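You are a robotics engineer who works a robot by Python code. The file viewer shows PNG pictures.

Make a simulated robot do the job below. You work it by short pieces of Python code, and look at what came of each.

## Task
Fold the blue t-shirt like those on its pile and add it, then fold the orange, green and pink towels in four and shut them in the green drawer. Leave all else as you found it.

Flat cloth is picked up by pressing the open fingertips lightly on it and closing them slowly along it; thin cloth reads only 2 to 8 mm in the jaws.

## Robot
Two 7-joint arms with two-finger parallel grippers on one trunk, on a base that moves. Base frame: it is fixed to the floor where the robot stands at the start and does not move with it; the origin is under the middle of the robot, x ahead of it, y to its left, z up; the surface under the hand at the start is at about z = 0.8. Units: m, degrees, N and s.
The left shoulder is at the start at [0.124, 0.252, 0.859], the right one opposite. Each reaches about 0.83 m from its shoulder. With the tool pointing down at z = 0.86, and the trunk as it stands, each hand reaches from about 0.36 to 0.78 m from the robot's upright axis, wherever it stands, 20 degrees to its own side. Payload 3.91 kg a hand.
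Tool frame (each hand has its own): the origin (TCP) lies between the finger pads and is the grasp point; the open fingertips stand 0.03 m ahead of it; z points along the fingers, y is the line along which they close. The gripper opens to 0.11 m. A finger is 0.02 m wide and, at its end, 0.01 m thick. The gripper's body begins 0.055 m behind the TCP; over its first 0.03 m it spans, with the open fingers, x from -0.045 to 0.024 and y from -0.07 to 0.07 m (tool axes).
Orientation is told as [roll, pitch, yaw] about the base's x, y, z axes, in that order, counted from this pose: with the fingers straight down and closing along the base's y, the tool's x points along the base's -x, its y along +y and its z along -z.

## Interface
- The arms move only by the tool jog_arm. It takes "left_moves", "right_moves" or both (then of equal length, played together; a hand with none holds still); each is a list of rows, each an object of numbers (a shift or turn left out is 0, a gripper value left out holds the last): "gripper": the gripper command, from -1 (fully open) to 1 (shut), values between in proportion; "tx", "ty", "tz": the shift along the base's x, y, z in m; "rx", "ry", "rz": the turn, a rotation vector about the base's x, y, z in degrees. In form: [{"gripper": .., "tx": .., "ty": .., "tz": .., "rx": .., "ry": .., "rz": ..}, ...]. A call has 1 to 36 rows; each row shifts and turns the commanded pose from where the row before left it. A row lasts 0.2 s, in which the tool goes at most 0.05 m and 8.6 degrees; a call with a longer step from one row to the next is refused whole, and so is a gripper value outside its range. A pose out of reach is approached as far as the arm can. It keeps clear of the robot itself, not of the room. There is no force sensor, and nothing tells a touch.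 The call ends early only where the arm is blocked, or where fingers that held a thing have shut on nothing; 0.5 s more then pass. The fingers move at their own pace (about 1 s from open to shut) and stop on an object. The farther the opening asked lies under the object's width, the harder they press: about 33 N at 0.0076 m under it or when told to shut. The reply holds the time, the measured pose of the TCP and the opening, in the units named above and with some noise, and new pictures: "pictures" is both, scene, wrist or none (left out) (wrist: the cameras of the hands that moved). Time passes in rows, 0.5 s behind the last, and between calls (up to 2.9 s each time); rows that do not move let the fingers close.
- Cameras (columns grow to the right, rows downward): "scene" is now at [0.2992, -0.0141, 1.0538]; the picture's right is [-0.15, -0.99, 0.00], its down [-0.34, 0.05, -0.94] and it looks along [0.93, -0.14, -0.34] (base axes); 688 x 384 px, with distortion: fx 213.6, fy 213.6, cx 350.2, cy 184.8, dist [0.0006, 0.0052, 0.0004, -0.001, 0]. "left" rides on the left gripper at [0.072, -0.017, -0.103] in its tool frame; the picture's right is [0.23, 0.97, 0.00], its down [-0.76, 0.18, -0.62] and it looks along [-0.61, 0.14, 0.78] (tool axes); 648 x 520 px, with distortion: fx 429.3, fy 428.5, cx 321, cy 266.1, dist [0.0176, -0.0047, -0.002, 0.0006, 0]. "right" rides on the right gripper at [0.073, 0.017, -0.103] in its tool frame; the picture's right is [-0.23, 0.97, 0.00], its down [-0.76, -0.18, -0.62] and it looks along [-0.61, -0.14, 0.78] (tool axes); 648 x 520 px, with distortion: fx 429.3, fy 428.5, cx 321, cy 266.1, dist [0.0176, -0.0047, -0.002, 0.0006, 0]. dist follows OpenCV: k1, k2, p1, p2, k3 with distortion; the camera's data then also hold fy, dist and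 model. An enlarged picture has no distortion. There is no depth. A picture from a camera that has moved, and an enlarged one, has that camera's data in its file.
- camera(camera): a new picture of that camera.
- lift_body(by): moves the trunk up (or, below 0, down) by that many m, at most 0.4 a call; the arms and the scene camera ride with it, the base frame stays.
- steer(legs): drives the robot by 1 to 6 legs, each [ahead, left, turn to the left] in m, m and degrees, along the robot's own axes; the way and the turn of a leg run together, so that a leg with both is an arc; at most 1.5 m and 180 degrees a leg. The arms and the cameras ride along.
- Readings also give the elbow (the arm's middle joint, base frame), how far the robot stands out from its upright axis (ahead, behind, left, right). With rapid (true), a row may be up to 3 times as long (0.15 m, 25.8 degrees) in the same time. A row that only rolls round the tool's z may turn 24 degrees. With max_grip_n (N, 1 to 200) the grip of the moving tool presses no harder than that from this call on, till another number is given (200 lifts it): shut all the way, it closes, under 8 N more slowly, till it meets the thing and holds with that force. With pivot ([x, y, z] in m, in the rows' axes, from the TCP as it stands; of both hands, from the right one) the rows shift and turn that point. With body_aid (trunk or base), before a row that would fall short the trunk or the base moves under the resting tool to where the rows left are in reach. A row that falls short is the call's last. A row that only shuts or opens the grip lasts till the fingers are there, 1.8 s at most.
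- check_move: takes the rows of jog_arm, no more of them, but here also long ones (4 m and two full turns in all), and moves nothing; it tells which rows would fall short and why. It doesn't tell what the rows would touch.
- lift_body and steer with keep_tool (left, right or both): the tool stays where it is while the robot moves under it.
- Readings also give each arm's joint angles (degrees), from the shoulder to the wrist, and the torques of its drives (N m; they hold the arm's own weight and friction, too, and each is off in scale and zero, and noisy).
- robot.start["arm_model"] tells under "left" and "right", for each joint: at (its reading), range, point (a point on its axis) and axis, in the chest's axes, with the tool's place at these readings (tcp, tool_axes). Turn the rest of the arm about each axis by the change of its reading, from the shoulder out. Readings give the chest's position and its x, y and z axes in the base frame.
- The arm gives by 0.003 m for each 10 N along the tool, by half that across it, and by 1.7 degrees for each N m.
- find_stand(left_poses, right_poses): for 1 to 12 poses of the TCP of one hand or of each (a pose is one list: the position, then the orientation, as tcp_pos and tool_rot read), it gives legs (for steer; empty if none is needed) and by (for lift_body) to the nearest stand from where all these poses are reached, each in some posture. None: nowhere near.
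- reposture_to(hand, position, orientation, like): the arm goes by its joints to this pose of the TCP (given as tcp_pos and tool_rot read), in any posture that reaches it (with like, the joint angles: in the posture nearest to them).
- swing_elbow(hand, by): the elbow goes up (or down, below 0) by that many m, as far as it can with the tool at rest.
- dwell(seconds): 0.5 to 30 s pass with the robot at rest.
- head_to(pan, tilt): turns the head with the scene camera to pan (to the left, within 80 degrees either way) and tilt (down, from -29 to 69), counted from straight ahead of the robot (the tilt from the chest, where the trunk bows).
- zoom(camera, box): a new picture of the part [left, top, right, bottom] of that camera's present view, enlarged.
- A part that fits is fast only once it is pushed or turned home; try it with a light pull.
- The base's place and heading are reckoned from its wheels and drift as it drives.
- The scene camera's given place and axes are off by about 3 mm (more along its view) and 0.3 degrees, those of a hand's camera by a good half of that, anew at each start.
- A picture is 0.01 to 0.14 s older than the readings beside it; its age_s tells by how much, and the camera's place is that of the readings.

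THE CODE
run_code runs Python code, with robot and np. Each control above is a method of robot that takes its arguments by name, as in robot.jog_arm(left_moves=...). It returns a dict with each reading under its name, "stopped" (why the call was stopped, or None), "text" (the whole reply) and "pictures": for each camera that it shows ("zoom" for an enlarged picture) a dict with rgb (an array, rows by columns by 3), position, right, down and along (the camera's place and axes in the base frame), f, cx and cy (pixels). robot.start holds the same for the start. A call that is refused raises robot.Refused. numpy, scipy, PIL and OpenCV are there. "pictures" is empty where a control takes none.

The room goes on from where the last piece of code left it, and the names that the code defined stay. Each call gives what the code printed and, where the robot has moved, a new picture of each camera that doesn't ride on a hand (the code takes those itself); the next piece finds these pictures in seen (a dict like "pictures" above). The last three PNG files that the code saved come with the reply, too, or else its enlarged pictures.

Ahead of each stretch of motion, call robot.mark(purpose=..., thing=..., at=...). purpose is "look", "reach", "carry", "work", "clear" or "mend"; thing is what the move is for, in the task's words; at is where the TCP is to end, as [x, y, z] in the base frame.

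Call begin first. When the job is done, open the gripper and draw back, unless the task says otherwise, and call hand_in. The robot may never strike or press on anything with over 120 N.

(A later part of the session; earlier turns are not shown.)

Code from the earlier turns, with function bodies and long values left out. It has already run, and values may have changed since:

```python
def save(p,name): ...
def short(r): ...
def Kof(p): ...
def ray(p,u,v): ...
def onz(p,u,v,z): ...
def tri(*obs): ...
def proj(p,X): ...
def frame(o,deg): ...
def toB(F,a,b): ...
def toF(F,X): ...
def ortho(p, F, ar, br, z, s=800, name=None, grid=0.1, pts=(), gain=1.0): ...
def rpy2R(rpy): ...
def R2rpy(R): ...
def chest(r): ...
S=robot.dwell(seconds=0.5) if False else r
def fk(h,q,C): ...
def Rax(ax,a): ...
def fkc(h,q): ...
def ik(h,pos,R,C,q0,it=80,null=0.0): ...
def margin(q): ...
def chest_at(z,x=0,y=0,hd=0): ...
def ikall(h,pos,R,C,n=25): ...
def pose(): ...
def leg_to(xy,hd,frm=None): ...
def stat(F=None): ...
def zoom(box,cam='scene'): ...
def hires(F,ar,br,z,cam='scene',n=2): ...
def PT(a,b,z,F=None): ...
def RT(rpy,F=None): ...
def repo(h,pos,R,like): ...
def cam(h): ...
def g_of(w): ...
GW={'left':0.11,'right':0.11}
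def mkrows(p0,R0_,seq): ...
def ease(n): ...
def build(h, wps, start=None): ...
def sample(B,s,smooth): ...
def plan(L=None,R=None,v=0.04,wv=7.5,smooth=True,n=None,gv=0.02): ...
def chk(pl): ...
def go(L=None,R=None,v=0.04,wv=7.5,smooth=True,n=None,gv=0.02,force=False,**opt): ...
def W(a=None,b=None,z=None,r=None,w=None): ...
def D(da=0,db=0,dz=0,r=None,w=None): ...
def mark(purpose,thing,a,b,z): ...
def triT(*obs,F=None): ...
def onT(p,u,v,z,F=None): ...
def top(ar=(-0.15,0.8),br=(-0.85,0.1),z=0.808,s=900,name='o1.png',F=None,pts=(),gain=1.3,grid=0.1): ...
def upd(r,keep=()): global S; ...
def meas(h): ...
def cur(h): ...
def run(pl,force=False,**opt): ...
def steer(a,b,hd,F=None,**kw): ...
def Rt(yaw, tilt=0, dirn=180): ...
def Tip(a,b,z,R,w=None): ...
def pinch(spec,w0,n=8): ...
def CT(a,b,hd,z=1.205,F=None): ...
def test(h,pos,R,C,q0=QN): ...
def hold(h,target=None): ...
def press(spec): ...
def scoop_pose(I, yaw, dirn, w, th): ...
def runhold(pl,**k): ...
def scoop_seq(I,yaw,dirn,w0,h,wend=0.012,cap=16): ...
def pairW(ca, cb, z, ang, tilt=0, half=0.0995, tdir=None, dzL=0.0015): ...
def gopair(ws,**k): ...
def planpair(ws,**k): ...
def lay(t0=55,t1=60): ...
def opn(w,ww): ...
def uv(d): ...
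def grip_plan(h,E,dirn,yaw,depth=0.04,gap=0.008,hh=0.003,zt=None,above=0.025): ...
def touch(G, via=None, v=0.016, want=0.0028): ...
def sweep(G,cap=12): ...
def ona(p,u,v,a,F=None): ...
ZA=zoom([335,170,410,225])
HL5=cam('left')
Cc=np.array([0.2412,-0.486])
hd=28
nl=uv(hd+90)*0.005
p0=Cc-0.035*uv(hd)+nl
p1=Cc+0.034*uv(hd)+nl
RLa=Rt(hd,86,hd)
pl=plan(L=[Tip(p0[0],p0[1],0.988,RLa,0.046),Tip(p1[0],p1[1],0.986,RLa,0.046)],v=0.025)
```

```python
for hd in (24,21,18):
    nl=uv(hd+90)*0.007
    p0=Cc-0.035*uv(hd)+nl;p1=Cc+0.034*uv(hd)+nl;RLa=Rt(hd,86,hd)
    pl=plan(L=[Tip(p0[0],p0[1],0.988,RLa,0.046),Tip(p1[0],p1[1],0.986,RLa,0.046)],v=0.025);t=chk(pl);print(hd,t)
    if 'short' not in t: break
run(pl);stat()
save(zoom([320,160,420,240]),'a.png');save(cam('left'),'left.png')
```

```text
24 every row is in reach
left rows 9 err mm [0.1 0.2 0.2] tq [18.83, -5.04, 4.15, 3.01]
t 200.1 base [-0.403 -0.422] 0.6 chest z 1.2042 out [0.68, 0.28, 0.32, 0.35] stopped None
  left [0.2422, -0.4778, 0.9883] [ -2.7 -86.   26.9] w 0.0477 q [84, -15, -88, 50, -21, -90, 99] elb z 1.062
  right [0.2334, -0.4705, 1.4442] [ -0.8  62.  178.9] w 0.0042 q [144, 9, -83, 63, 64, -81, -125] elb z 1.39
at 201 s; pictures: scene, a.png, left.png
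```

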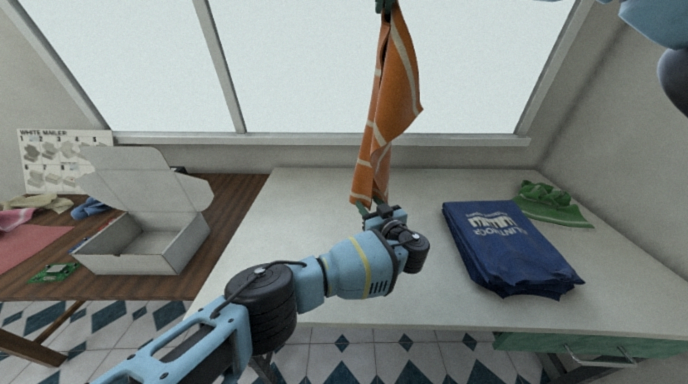

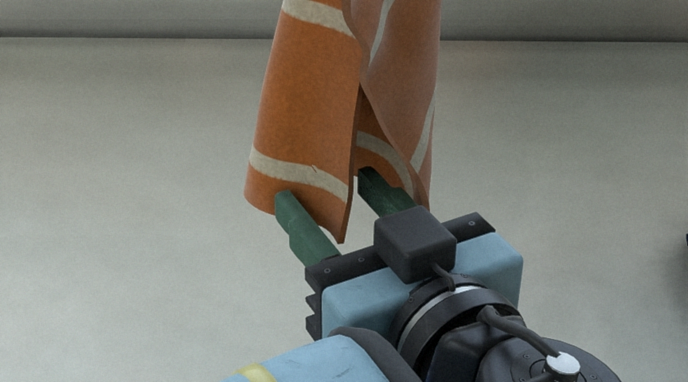

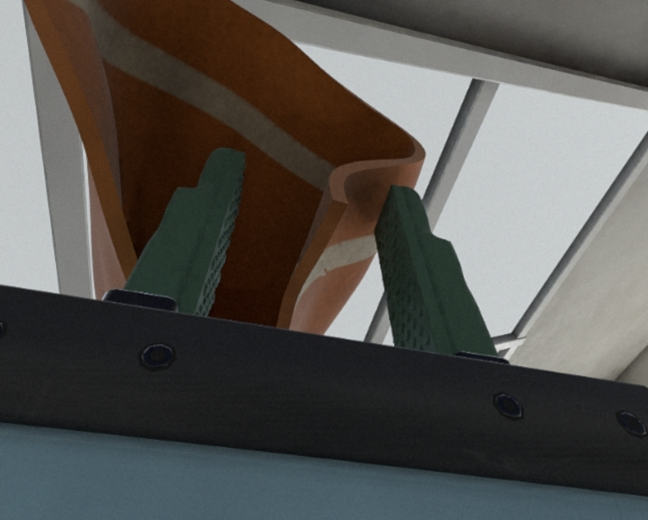

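```python
mark('work','orange towel',0.2,-0.17,1.2)
upd(robot.jog_arm(left_moves=[dict(gripper=1.0)]));GW['left']=0;print(S['left_grip_width'])
def arcpair(cen,r,ang):
    t=np.radians(ang);d=np.array([0,np.sin(t),-np.cos(t)])*r
    return np.array(cen)+d,np.array(cen)-d
L=[];R_=[]
for ang,cen,r,RLk,RRk in ((30,(0.24,-0.44,1.21),0.212,Rt(-10,65,-5),Rt(150,52,0)),(60,(0.20,-0.41,1.20),0.212,Rt(-50,42,-5),Rt(120,40,5)),(90,(0.16,-0.39,1.19),0.215,Rt(-90,20,0),Rt(90,25,40))):
    l,r_=arcpair(cen,r,ang);L.append(Tip(*l,RLk));R_.append(Tip(*r_,RRk))
pl=plan(L=L,R=R_,v=0.035,wv=7);print(chk(pl));run(pl);stat()
save(zoom([170,60,530,300]),'a.png');save(cam('left'),'left.png');save(cam('right'),'right.png')
```

```text
0.0031
every row is in reach
left rows 20 err mm [0.  0.5 0.4] tq [17.15, -3.07, 6.93, -0.75]
right rows 20 err mm [-0.3 -0.4  0.4] tq [21.5, -1.32, 9.38, -0.44]
t 206.5 base [-0.403 -0.422] 0.6 chest z 1.203 out [0.59, 0.28, 0.53, 0.53] stopped None
  left [0.1498, -0.1745, 1.2186] [ 20.1   0.1 -89.6] w 0.0029 q [128, 43, -81, 93, 89, -98, -40] elb z 1.283
  right [0.15, -0.6136, 1.2176] [-19.3 -15.8  92.5] w 0.0042 q [120, 41, -70, 93, 93, -92, -36] elb z 1.2511
at 207 s; pictures: scene, a.png, left.png, right.png
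```

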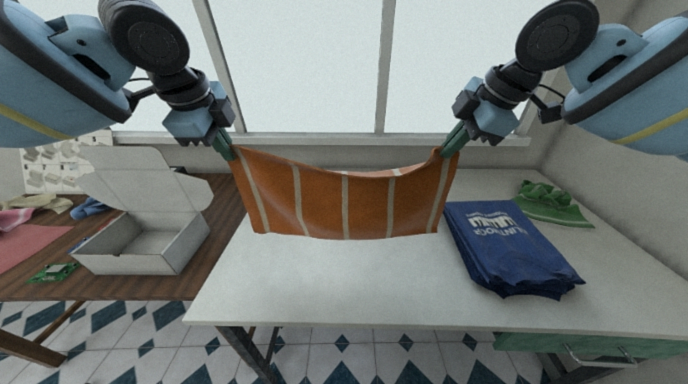

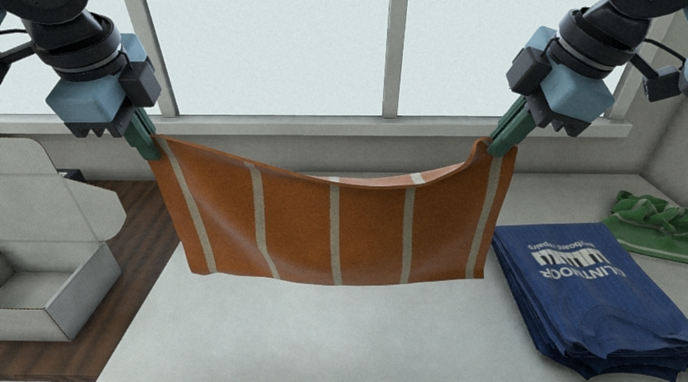

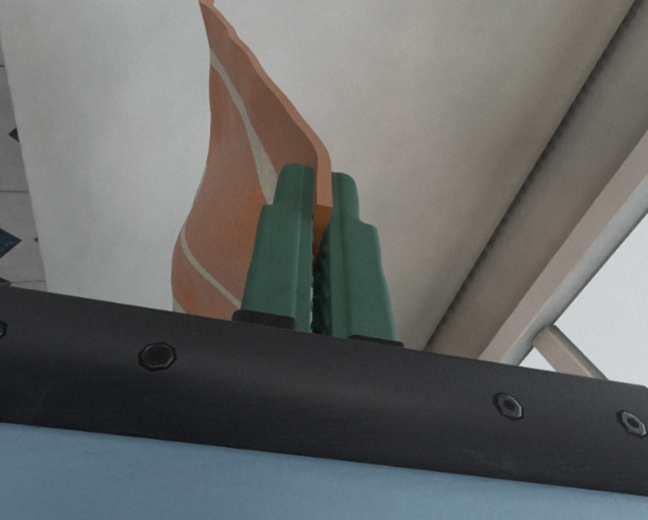

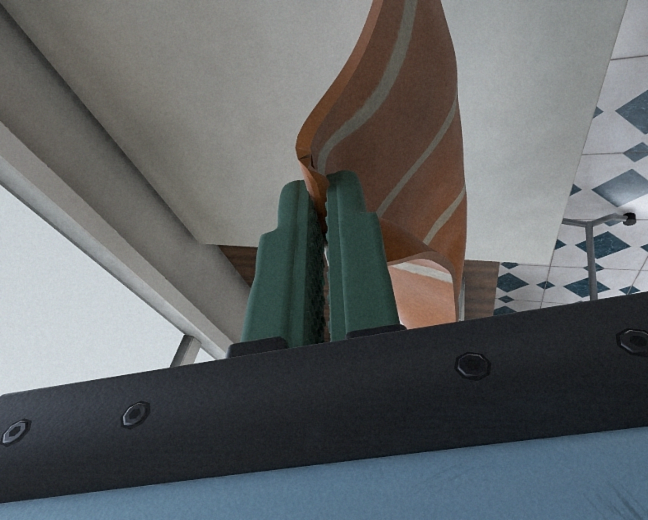

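```python
za=zoom([170,60,530,300]);HL5=cam('left')
for a in (0.15,0.17,0.19): print(a,ona(za,192,272,a),ona(za,484,279,a),ona(za,335,286,a))
print(triT((za,192,272),(HL5,199,0)))
```

```text
0.15 [ 0.15  -0.177  0.98 ] [ 0.15  -0.651  0.967] [ 0.15  -0.408  0.948]
0.17 [ 0.17  -0.164  0.959] [ 0.17  -0.663  0.945] [ 0.17  -0.407  0.925]
0.19 [ 0.19  -0.151  0.937] [ 0.19  -0.675  0.923] [ 0.19  -0.406  0.902]
([0.1539, -0.1658, 0.9684], [0.0079, 0.0079])
at 209 s; pictures: 429_zoom.png
```

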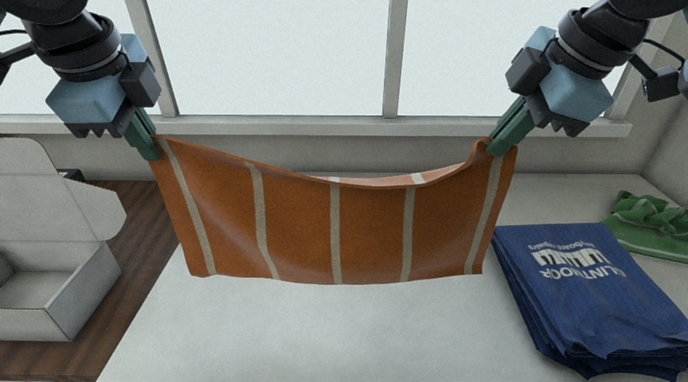

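```python
def tw(a,cb,z,half,RLk,RRk,w=None): return (Tip(a,cb+half,z,RLk,w),Tip(a,cb-half,z-0.003,RRk,w))
RLv=Rt(-90,5,0);RRv=Rt(80,18,70)
mark('work','orange towel',0.43,-0.69,0.96)
ws=[tw(0.10,-0.40,1.09,0.230,Rt(-90,10,0),Rt(85,22,60)),tw(0.15,-0.41,1.0,0.231,RLv,RRv),tw(0.22,-0.42,0.925,0.231,RLv,RRv)]
gopair(ws,v=0.028)
steer(-0.215,-0.46,0.6);stat()
r=upd(robot.head_to(pan=0,tilt=48))
_=top(ar=(0.05,0.65),br=(-0.85,-0.05),z=0.806,name='o2.png');save(cam('left'),'left.png');save(cam('right'),'right.png')
```

```text
left rows 13 err mm [-0.7 -2.1 -0.2] tq [20.47, 1.94, 5.95, -0.35]
right rows 13 err mm [-1.1  1.9 -0.7] tq [24.89, 2.39, 8.67, 0.96]
t 214.0 base [-0.207 -0.465] 0.3 chest z 1.2041 out [0.67, 0.28, 0.47, 0.51] stopped None
  left [0.4045, -0.2289, 0.9544] [  5.2  -0.2 -90.4] w 0.0029 q [105, 32, -91, 70, 84, -81, -52] elb z 1.17
  right [0.4046, -0.6958, 0.95] [ -3.4 -18.   80.8] w 0.0042 q [96, 38, -77, 71, 89, -76, -49] elb z 1.1341
at 215 s; pictures: scene, o2.png, left.png, right.png
```

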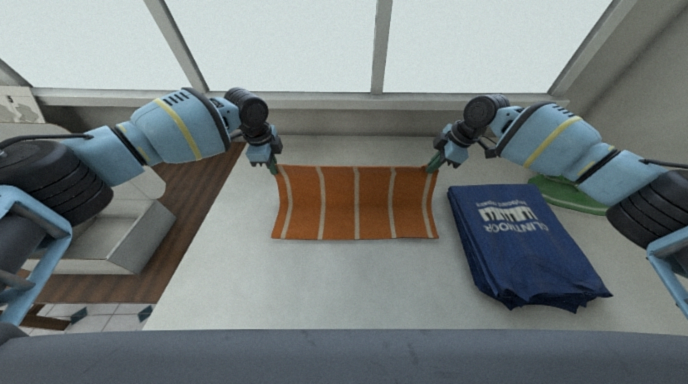

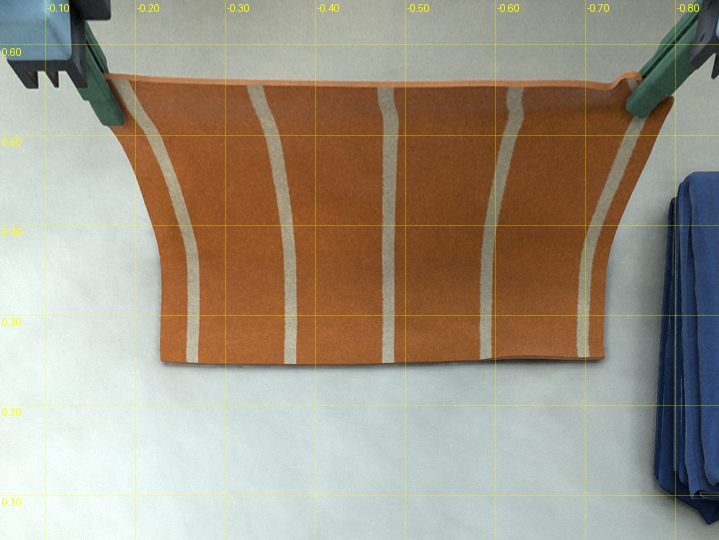

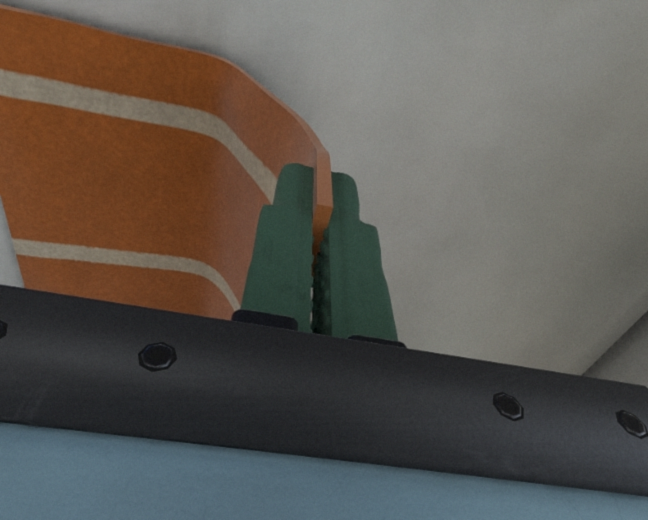

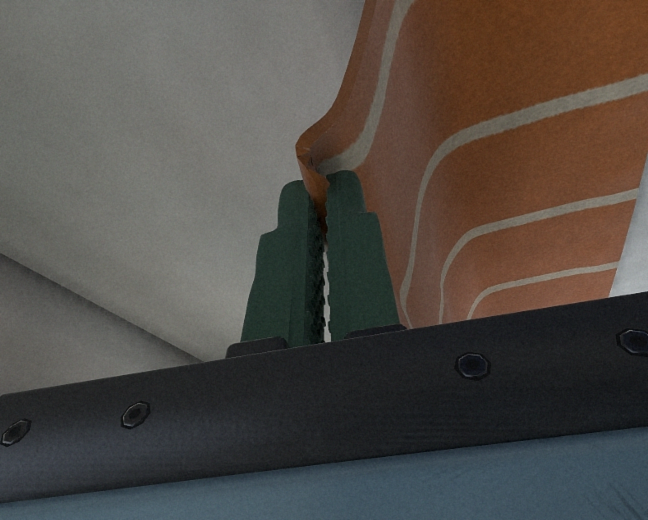

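```python
cb=-0.458
ws=[tw(0.468,cb,0.925,0.2275,Rt(-90,18,0),Rt(88,25,45))]
gopair(ws,v=0.02);stat()
ps=top(ar=(0.15,0.65),br=(-0.85,-0.1),z=0.806,name='o2.png',s=1200,grid=0.05);HL5=cam('left');HR5=cam('right');save(HL5,'left.png');save(HR5,'right.png')
```

```text
left rows 4 err mm [-0.1 -0.   0.9] tq [21.7, 0.97, 6.14, -0.75]
right rows 4 err mm [-0.  -0.3  0.3] tq [26.76, 1.61, 8.94, 1.32]
t 216.5 base [-0.207 -0.465] 0.3 chest z 1.2041 out [0.71, 0.28, 0.46, 0.49] stopped None
  left [0.4586, -0.2305, 0.9544] [ 17.7   0.2 -90.1] w 0.0029 q [104, 29, -90, 65, 75, -71, -52] elb z 1.164
  right [0.459, -0.6947, 0.9495] [-17.3 -17.9  90.6] w 0.0042 q [95, 34, -75, 64, 83, -66, -60] elb z 1.1281
at 217 s; pictures: scene, o2.png, left.png, right.png
```

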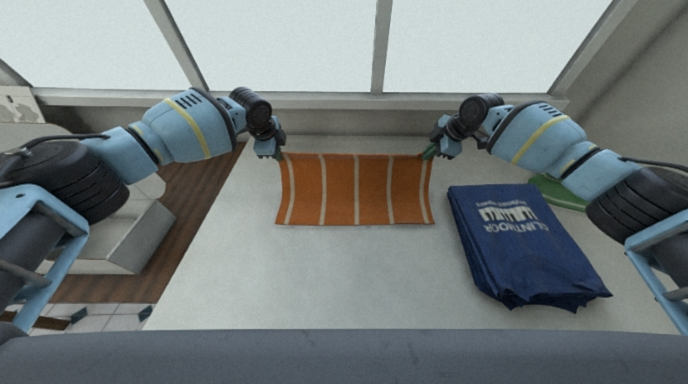

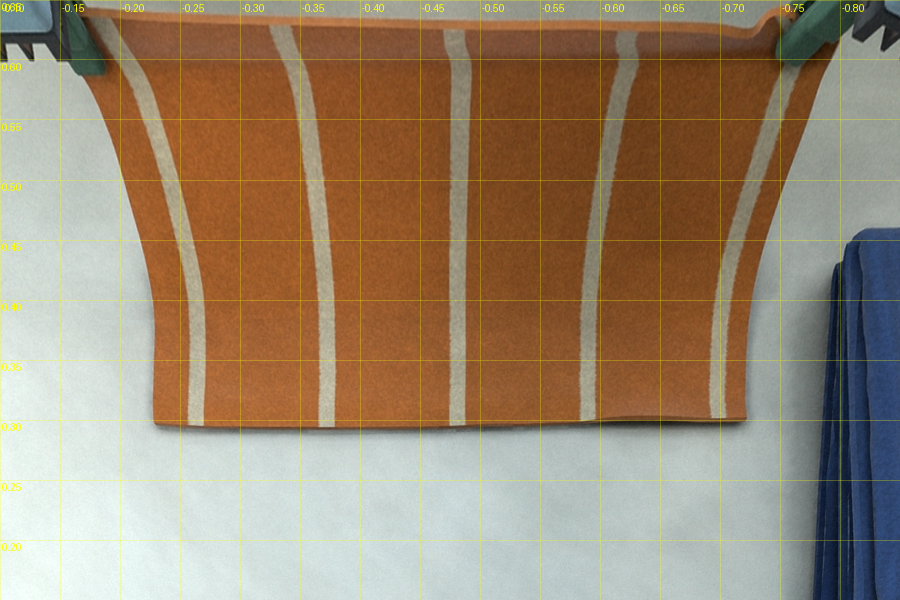

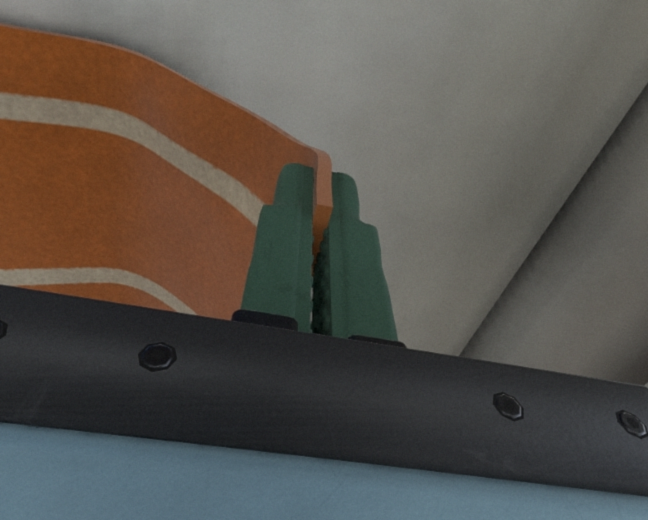

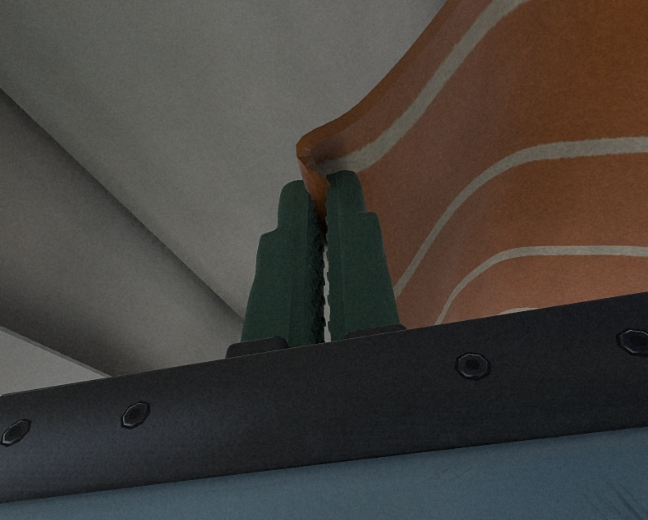

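```python
mark('work','orange towel',0.31,-0.70,0.85)
ws=[tw(0.415,cb,0.915,0.2275,Rt(-90,25,0),Rt(105,30,40)),tw(0.362,cb,0.873,0.2275,Rt(-90,35,0),Rt(120,38,38)),tw(0.334,cb,0.835,0.2275,Rt(-90,42,0),Rt(128,42,38))]
gopair(ws,v=0.02,wv=6);stat()
ps=top(ar=(0.15,0.65),br=(-0.85,-0.1),z=0.808,name='o2.png',s=1200,grid=0.05);HL5=cam('left');HR5=cam('right');save(HL5,'left.png');save(HR5,'right.png')
```

```text
left rows 11 err mm [1.1 0.2 0.8] tq [14.48, 2.27, 6.33, 1.71]
right rows 11 err mm [-0.4 -0.2  0.5] tq [16.87, 4.04, 9.53, 3.21]
t 219.6 base [-0.207 -0.465] 0.3 chest z 1.2039 out [0.56, 0.28, 0.56, 0.59] stopped None
  left [0.315, -0.2303, 0.8581] [ 41.9  -0.2 -90. ] w 0.0029 q [88, 50, -100, 112, 22, -61, -4] elb z 1.106
  right [0.3178, -0.698, 0.8548] [-42.1   0.  127.9] w 0.0042 q [76, 58, -82, 105, 53, -34, -70] elb z 1.0869
at 220 s; pictures: scene, o2.png, left.png, right.png
```

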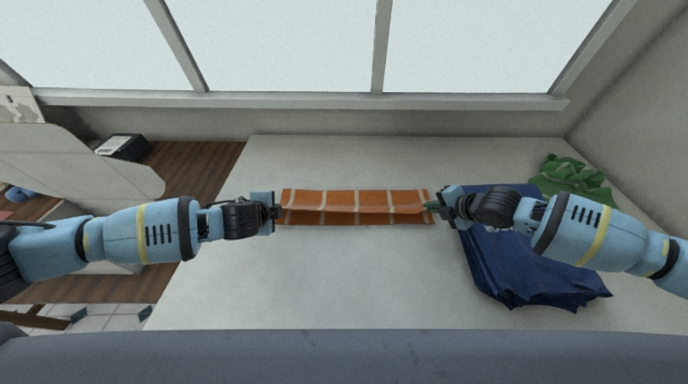

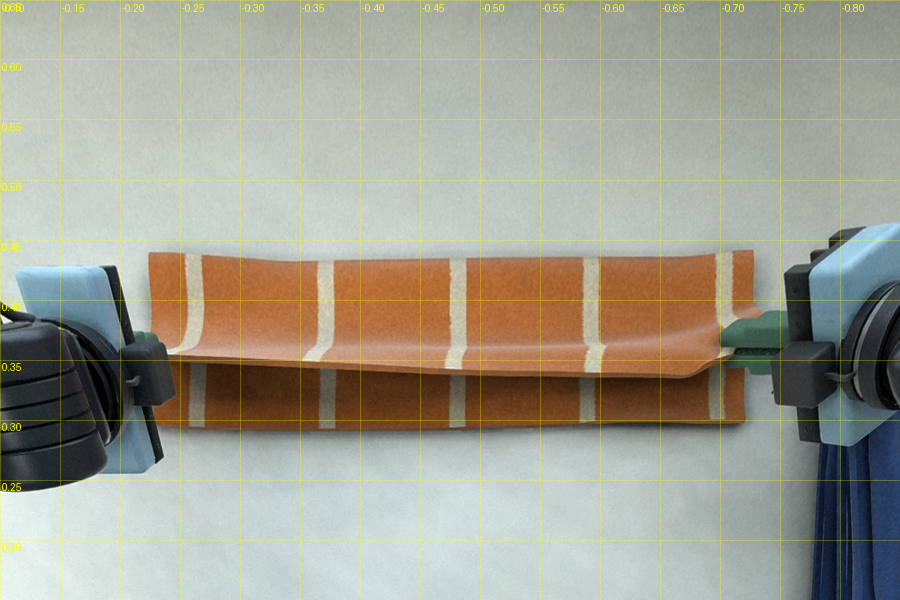

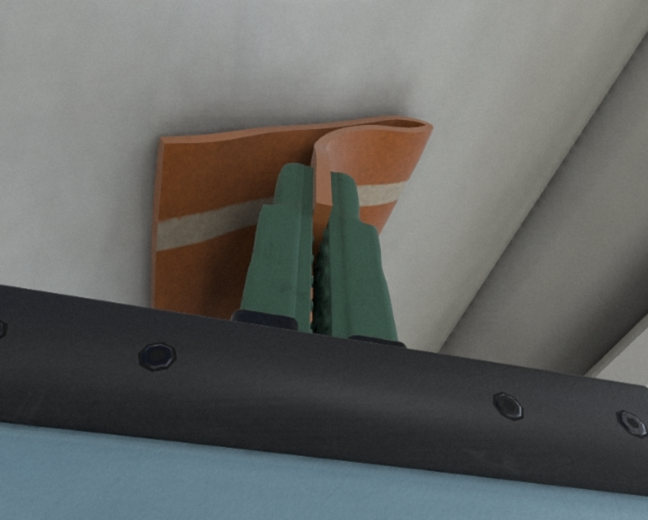

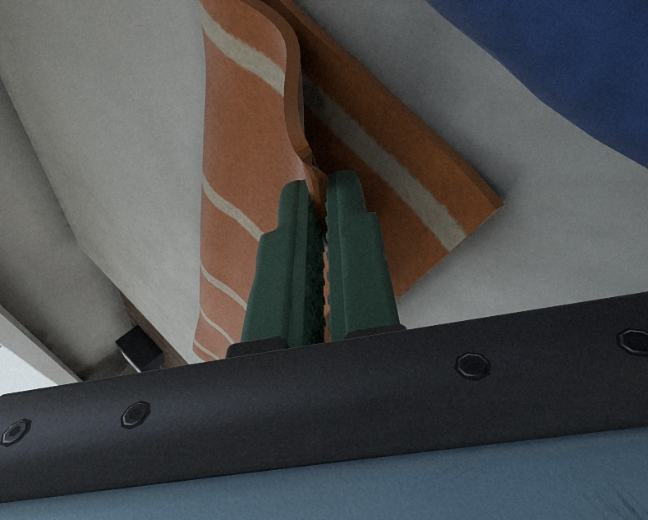

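```python
print('L corner',onT(HL5,162,140,0.804),'fold',onT(HL5,433,125,0.808),'bend',onT(HL5,335,130,0.812),onT(HL5,335,130,0.818))
print('R corner',onT(HR5,503,207,0.803))
def toolpt(h,p,u,v,y=0.0):
    P,R=meas(h);o,Dd=ray(p,u,v);o=R.T@(o-P);Dd=R.T@Dd;t=(y-o[1])/Dd[1];return (o+t*Dd).round(4)
print('in jaws L',toolpt('left',HL5,322,205),toolpt('left',HL5,322,150))
```

```text
L corner [ 0.291 -0.219] fold [ 0.438 -0.224] bend [ 0.359 -0.218] [ 0.352 -0.215]
R corner [ 0.286 -0.709]
in jaws L [-0.003  0.     0.029] [-0.002  0.     0.075]
at 220 s; pictures: none, as the robot has not moved
```

```python
def toolx(h,p,u,v,x):
    P,R=meas(h);o,Dd=ray(p,u,v);o=R.T@(o-P);Dd=R.T@Dd;t=(x-o[0])/Dd[0];return (o+t*Dd).round(4)
for x in (0.01,0.014): print(toolx('left',HL5,322,205,x),toolx('left',HL5,322,150,x),toolx('left',HL5,290,163,x))
save(zoom([230,90,460,280],'left'),'a.png');save(zoom([200,90,430,280],'right'),'b.png')
```

```text
[ 0.01  -0.003  0.008] [ 0.01  -0.003  0.047] [ 0.01  -0.014  0.031]
[ 0.014 -0.004  0.001] [ 0.014 -0.004  0.037] [ 0.014 -0.014  0.022]
at 220 s; pictures: a.png, b.png
```

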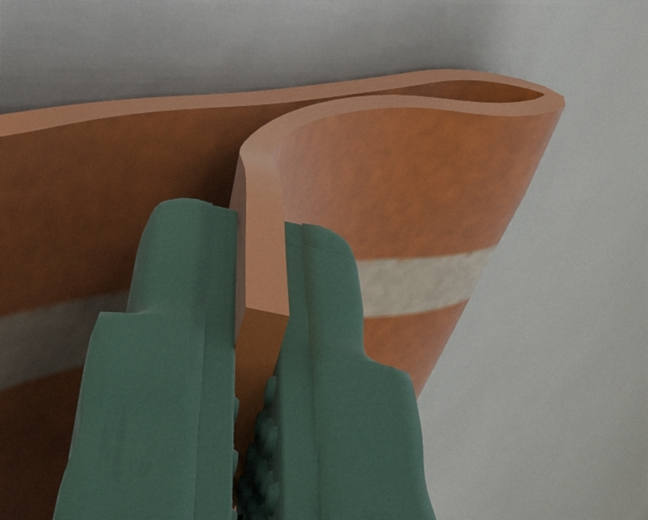

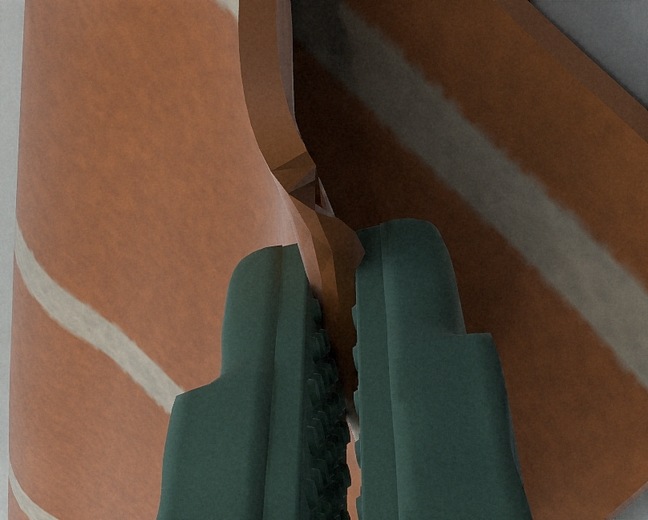

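```python
RLe=Rt(-90,45,0);RRe=Rt(116,44,26)
go(L=[Tip(0.319,-0.231,0.826,RLe)],R=[Tip(0.316,-0.684,0.826,RRe)],v=0.01)
mark('clear','orange towel',0.24,-0.68,0.92)
go(L=[Tip(0.319,-0.231,0.829,RLe,0.02),Tip(0.275,-0.231,0.832,RLe,0.024),Tip(0.255,-0.231,0.885,Rt(-85,25,0),0.04)],R=[Tip(0.316,-0.684,0.829,RRe,0.02),Tip(0.272,-0.688,0.832,Rt(108,42,18),0.024),Tip(0.25,-0.67,0.90,Rt(100,20,10),0.04)],v=0.02,gv=0.01);stat()
ps=top(ar=(0.15,0.65),br=(-0.85,-0.1),z=0.808,name='o2.png',s=1200,grid=0.05);HL5=cam('left');HR5=cam('right');save(HL5,'left.png');save(HR5,'right.png')
```

```text
left rows 4 err mm [-0.2  0.2 -0.6] tq [13.72, 2.21, 6.08, 2.33]
right rows 4 err mm [0.7 0.1 0.4] tq [16.35, 3.91, 9.24, 3.27]
left rows 10 err mm [-0.4  0.8 -0.7] tq [14.08, 1.0, 6.44, 1.75]
right rows 10 err mm [-0.5  0.3 -0.9] tq [17.63, 2.33, 9.33, 3.55]
t 223.6 base [-0.207 -0.465] 0.3 chest z 1.2039 out [0.49, 0.28, 0.58, 0.57] stopped None
  left [0.2419, -0.2302, 0.9115] [ 25.2  -2.3 -85.8] w 0.0389 q [95, 56, -95, 125, 48, -74, -9] elb z 1.1389
  right [0.2394, -0.6715, 0.9273] [-20.    0.  100.1] w 0.0385 q [77, 51, -69, 124, 54, -86, -32] elb z 1.082
at 224 s; pictures: scene, o2.png, left.png, right.png
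```

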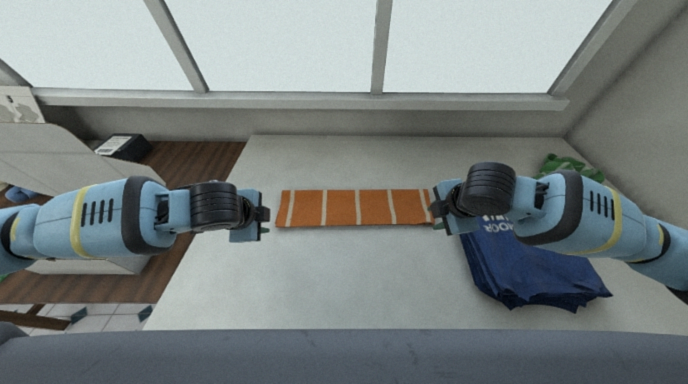

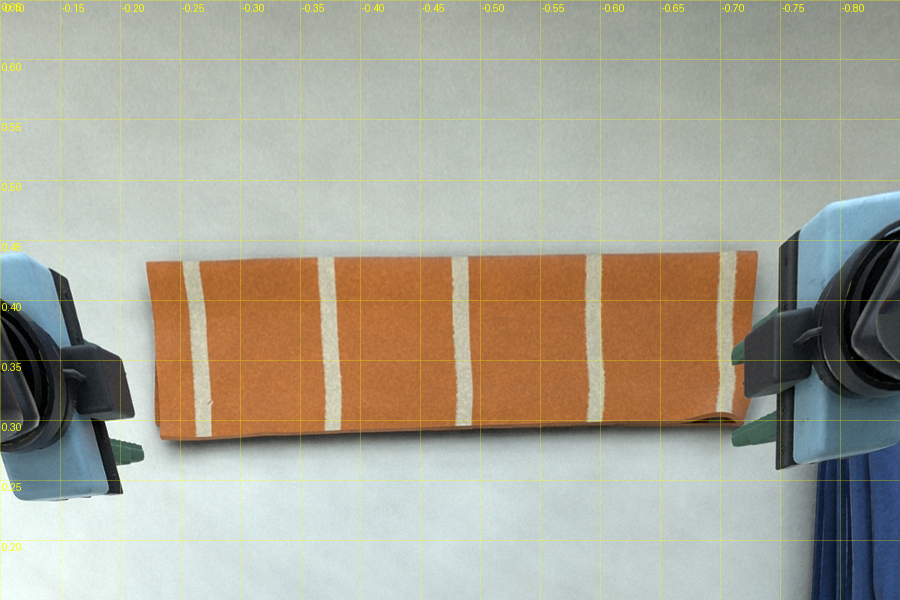

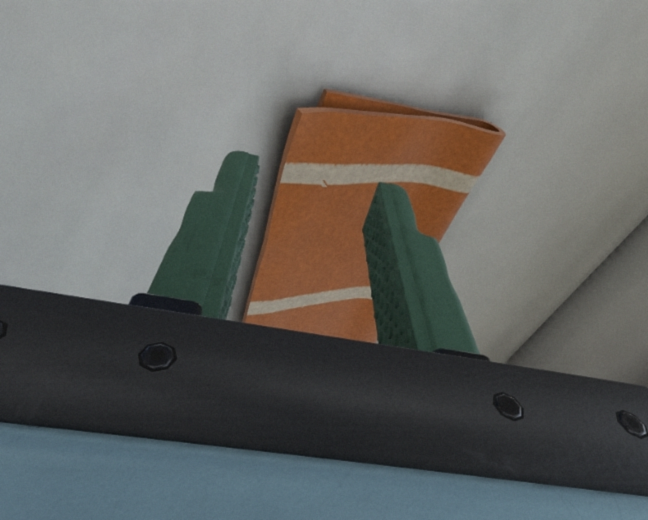

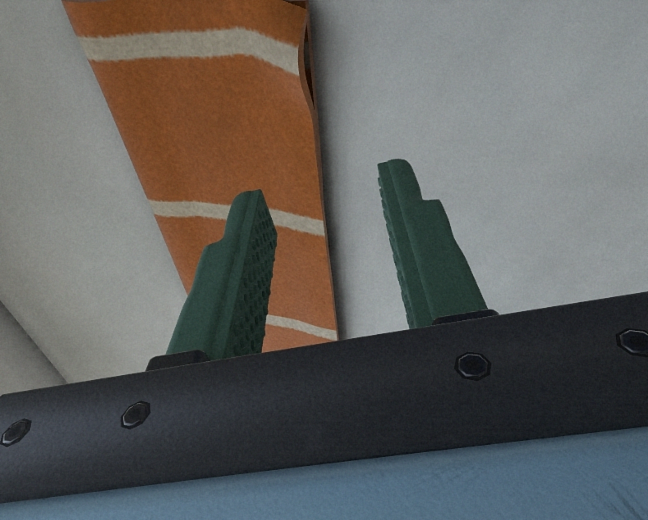

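```python
c1=onT(HL5,297,108,0.809);c2=onT(HL5,324,89,0.804);c3=onT(HL5,505,131,0.81);print(c1,c2,c3)
E=np.array([((c1[0]+c2[0])/2+c3[0])/2,max(c2[1],c3[1])-0.001]);print(E)
G={'left':grip_plan('left',E,-89,1,depth=0.04,gap=0.008,hh=0.0055)}
mark('reach','orange towel',E[0],E[1]-0.016,0.835)
go(L=[dict(G['left']['pre'],p=(G['left']['pre']['p'][0],G['left']['pre']['p'][1],0.875))],R=[W(0.24,-0.72,0.96,[0,0,90],0.05)],v=0.03)
HL6=cam('left');save(HL6,'a.png');print(touch(G));save(cam('left'),'b.png')
```

```text
[ 0.276 -0.229] [ 0.29 -0.22] [ 0.425 -0.223]
[ 0.354 -0.221]
left rows 14 err mm [ 0.8 -1.4  0.8] tq [19.12, 1.45, 6.76, 2.01]
right rows 14 err mm [ 0.4 -0.9  0. ] tq [19.23, 1.52, 9.37, 2.68]
left rows 4 err mm [0.2 0.8 5.1] tq [13.86, 0.75, 3.2, 1.66]
{'left': np.float64(0.0051)}
at 228 s; pictures: scene, a.png, b.png
```

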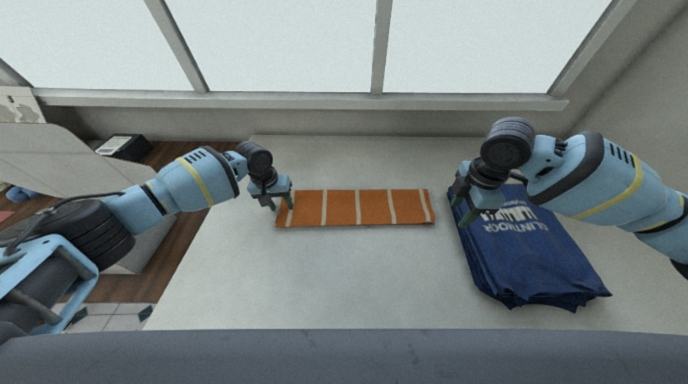

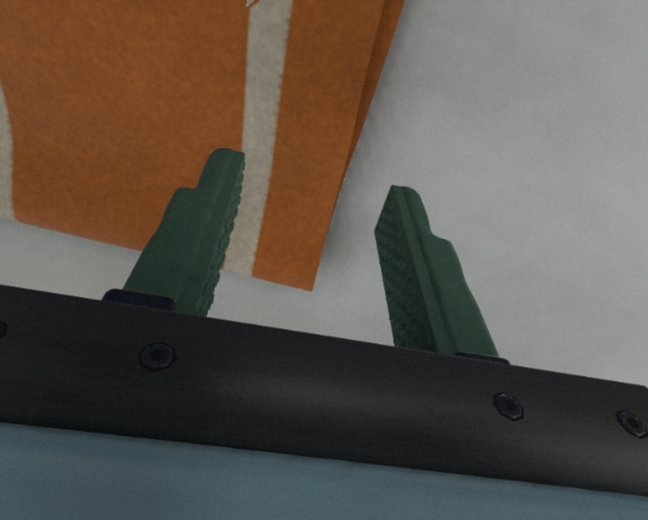

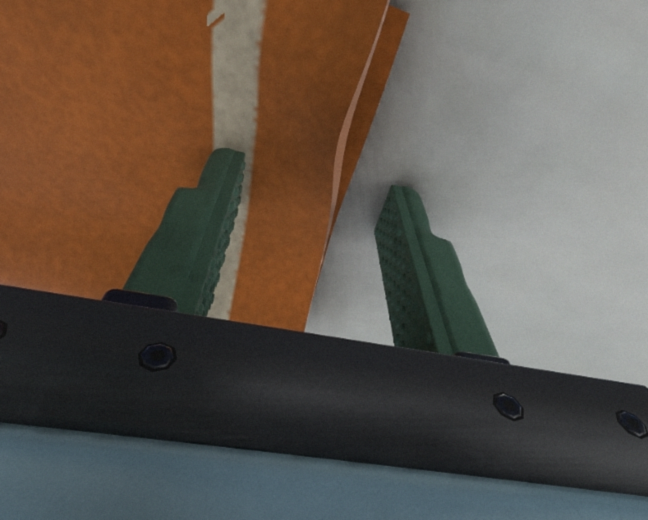

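```python
G['left']['I'][2]+=0.0015
mark('work','orange towel',0.365,-0.675,0.86)
sweep(G,cap=15);print(S['left_grip_width']);save(cam('left'),'a.png')
go(L=[Tip(0.355,-0.275,0.86,Rt(1,8,-89)),Tip(0.357,-0.335,0.955,Rt(1))],v=0.03);stat()
save(cam('left'),'b.png');save(zoom([230,130,470,270]),'c.png')
```

```text
left rows 10 err mm [0.8 1.  4.2] tq [14.19, 0.78, 3.3, 1.8]
0.0068
left rows 7 err mm [-0.1  0.1  0.5] tq [20.53, -0.36, 6.77, 1.78]
t 236.9 base [-0.207 -0.465] 0.3 chest z 1.2043 out [0.62, 0.28, 0.43, 0.57] stopped None
  left [0.3569, -0.3349, 0.9855] [ 0.2 -0.1  1.2] w 0.0049 q [101, 22, -80, 77, 80, -95, 54] elb z 1.154
  right [0.2403, -0.7206, 0.96] [ 0.   0.  90.1] w 0.0504 q [83, 51, -65, 112, 76, -100, -34] elb z 1.1061
at 237 s; pictures: scene, a.png, b.png, c.png
```

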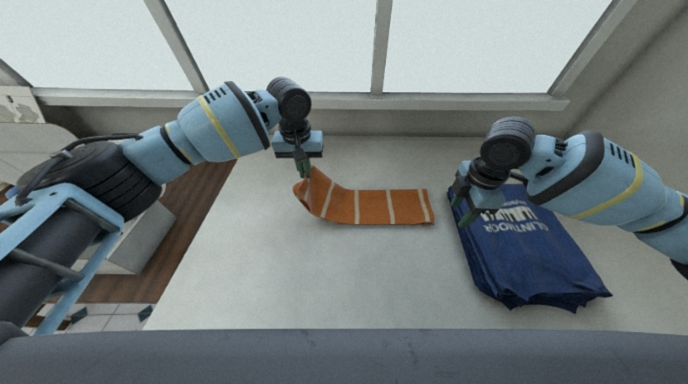

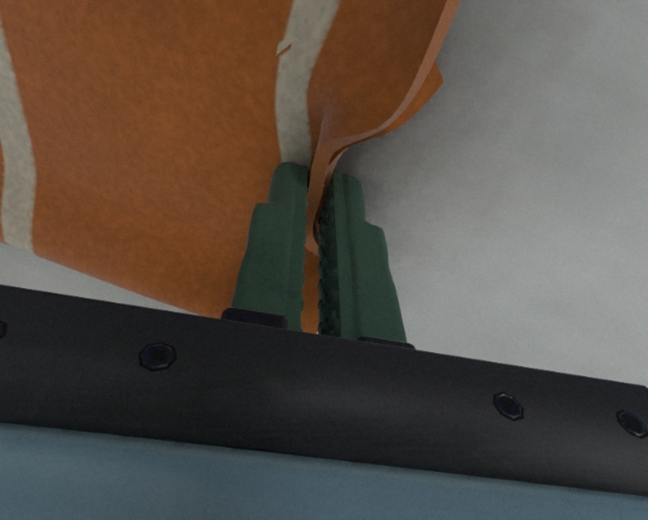

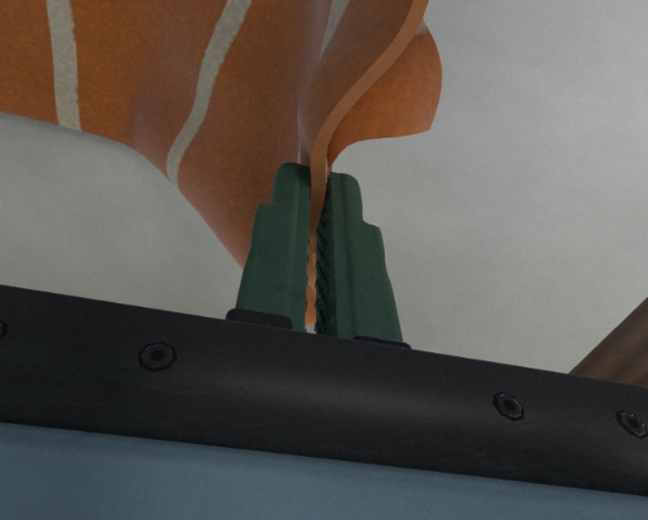

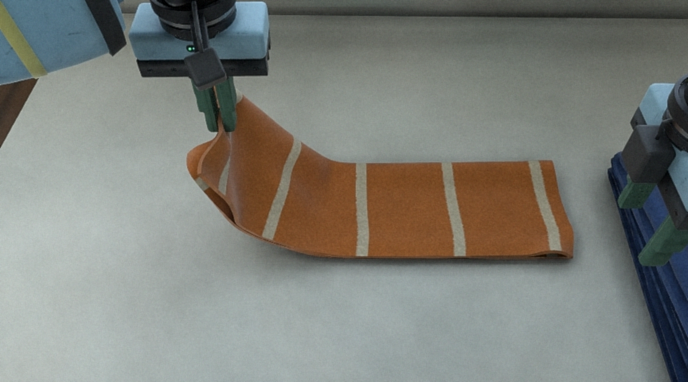

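```python
steer(-0.207,-0.70,0.3);stat()
go(L=[Tip(0.363,-0.63,0.905,Rt(1,12,91)),Tip(0.365,-0.668,0.85,Rt(1,22,91))],v=0.025);stat()
HL6=cam('left');save(HL6,'b.png');ps=top(ar=(0.15,0.65),br=(-0.85,-0.3),z=0.812,name='o2.png',s=1400,grid=0.05)
```

```text
t 239.6 base [-0.21  -0.692] 0.2 chest z 1.2042 out [0.62, 0.28, 0.43, 0.57] stopped None
  left [0.3576, -0.5677, 0.9847] [ 0.2 -0.1  0.9] w 0.0049 q [101, 22, -80, 77, 80, -95, 54] elb z 1.154
  right [0.2391, -0.9537, 0.9601] [ 0.1  0.  89.9] w 0.0504 q [83, 51, -65, 112, 76, -100, -34] elb z 1.1062
left rows 8 err mm [-0.2 -1.1 -0.7] tq [20.72, -3.01, 2.89, 1.05]
t 241.9 base [-0.21  -0.693] 0.2 chest z 1.2042 out [0.63, 0.28, 0.32, 0.57] stopped None
  left [0.365, -0.6803, 0.8771] [22.1 -0.3  1.1] w 0.0048 q [96, -14, -93, 32, 67, -95, 49] elb z 1.118
  right [0.2392, -0.9542, 0.9601] [ 0.   0.  89.9] w 0.0504 q [83, 51, -65, 112, 76, -100, -34] elb z 1.1062
at 242 s; pictures: scene, b.png, o2.png
```

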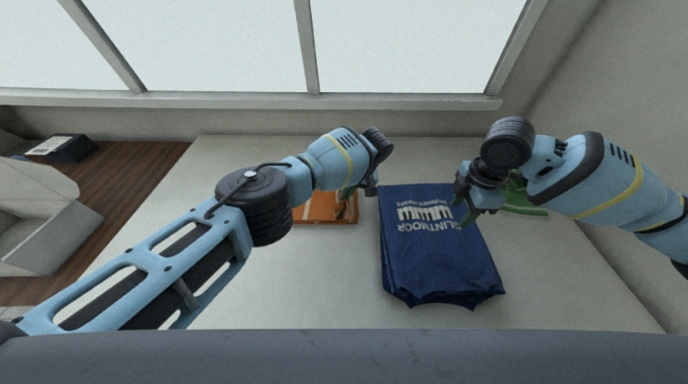

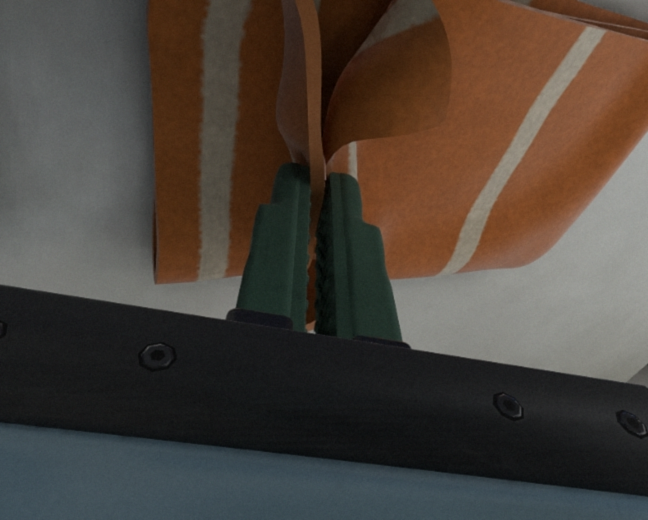

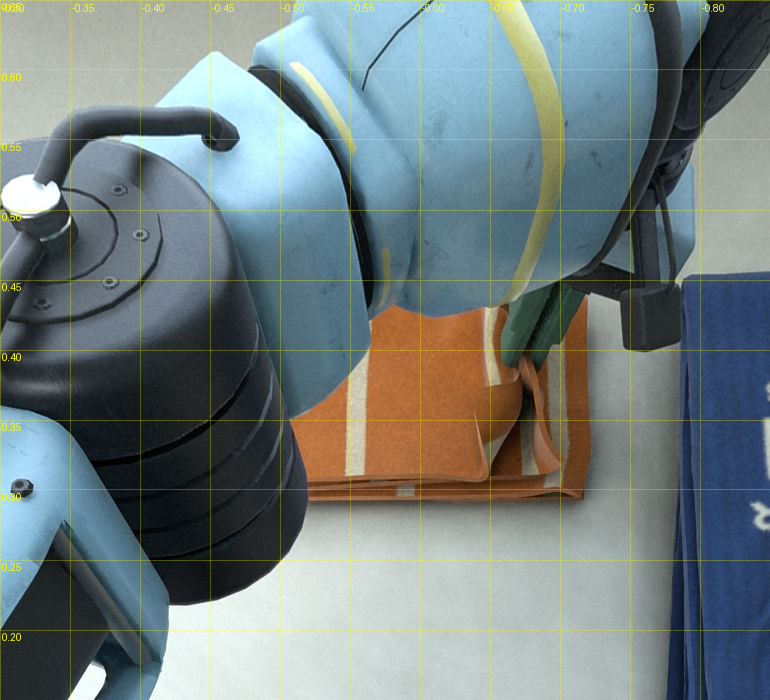

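```python
go(L=[Tip(0.361,-0.704,0.831,Rt(1,8,91))],v=0.015);stat()
HL6=cam('left');save(HL6,'b.png');ps=top(ar=(0.2,0.55),br=(-0.85,-0.4),z=0.812,name='o2.png',s=1600,grid=0.05)
```

```text
left rows 4 err mm [0.2 0.1 0.8] tq [20.44, -4.02, 4.13, 2.0]
t 243.0 base [-0.21  -0.693] 0.2 chest z 1.2042 out [0.63, 0.28, 0.32, 0.57] stopped None
  left [0.3613, -0.708, 0.8615] [8.1 0.3 1.1] w 0.0048 q [93, -9, -86, 40, 69, -88, 51] elb z 1.105
  right [0.2391, -0.9542, 0.9597] [ 0.1  0.  89.9] w 0.0504 q [83, 51, -65, 112, 76, -100, -34] elb z 1.1062
at 243 s; pictures: scene, b.png, o2.png
```

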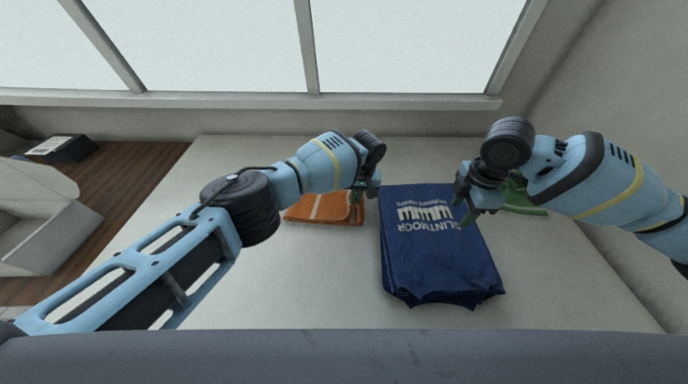

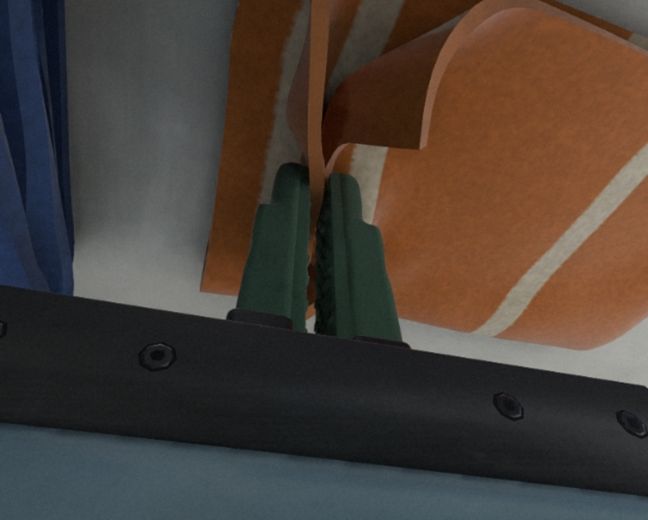

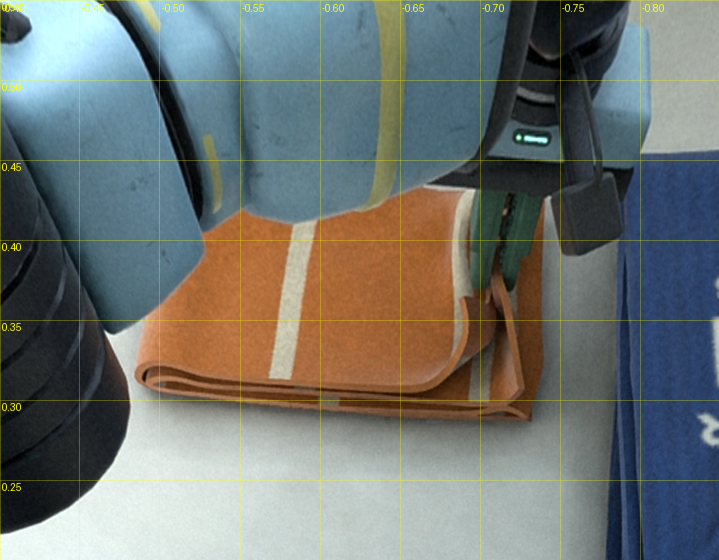

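```python
mark('mend','orange towel',0.353,-0.724,0.865)
go(L=[Tip(0.362,-0.655,0.95,Rt(-2,4,91)),Tip(0.366,-0.55,1.052,Rt(-3))],v=0.035)
go(L=[Tip(0.361,-0.635,1.005,Rt(-3)),Tip(0.356,-0.70,0.925,Rt(-3)),Tip(0.354,-0.722,0.85,Rt(-3,4,88))],v=0.028);stat()
HL6=cam('left');save(HL6,'b.png');ps=top(ar=(0.2,0.55),br=(-0.85,-0.4),z=0.812,name='o2.png',s=1600,grid=0.05)
```

```text
left rows 9 err mm [-0.1  0.4  0.4] tq [21.1, -0.4, 6.58, 1.0]
left rows 12 err mm [ 0.2 -0.4 -0. ] tq [20.55, -2.51, 4.66, 2.24]
t 248.3 base [-0.21  -0.693] 0.2 chest z 1.2044 out [0.62, 0.28, 0.31, 0.57] stopped None
  left [0.3541, -0.7245, 0.8799] [ 3.8  0.2 -3.3] w 0.0047 q [95, -6, -87, 46, 73, -86, 50] elb z 1.113
  right [0.2391, -0.9541, 0.9599] [ 0.   0.  89.9] w 0.0504 q [83, 51, -65, 112, 76, -100, -34] elb z 1.1062
at 248 s; pictures: scene, b.png, o2.png
```

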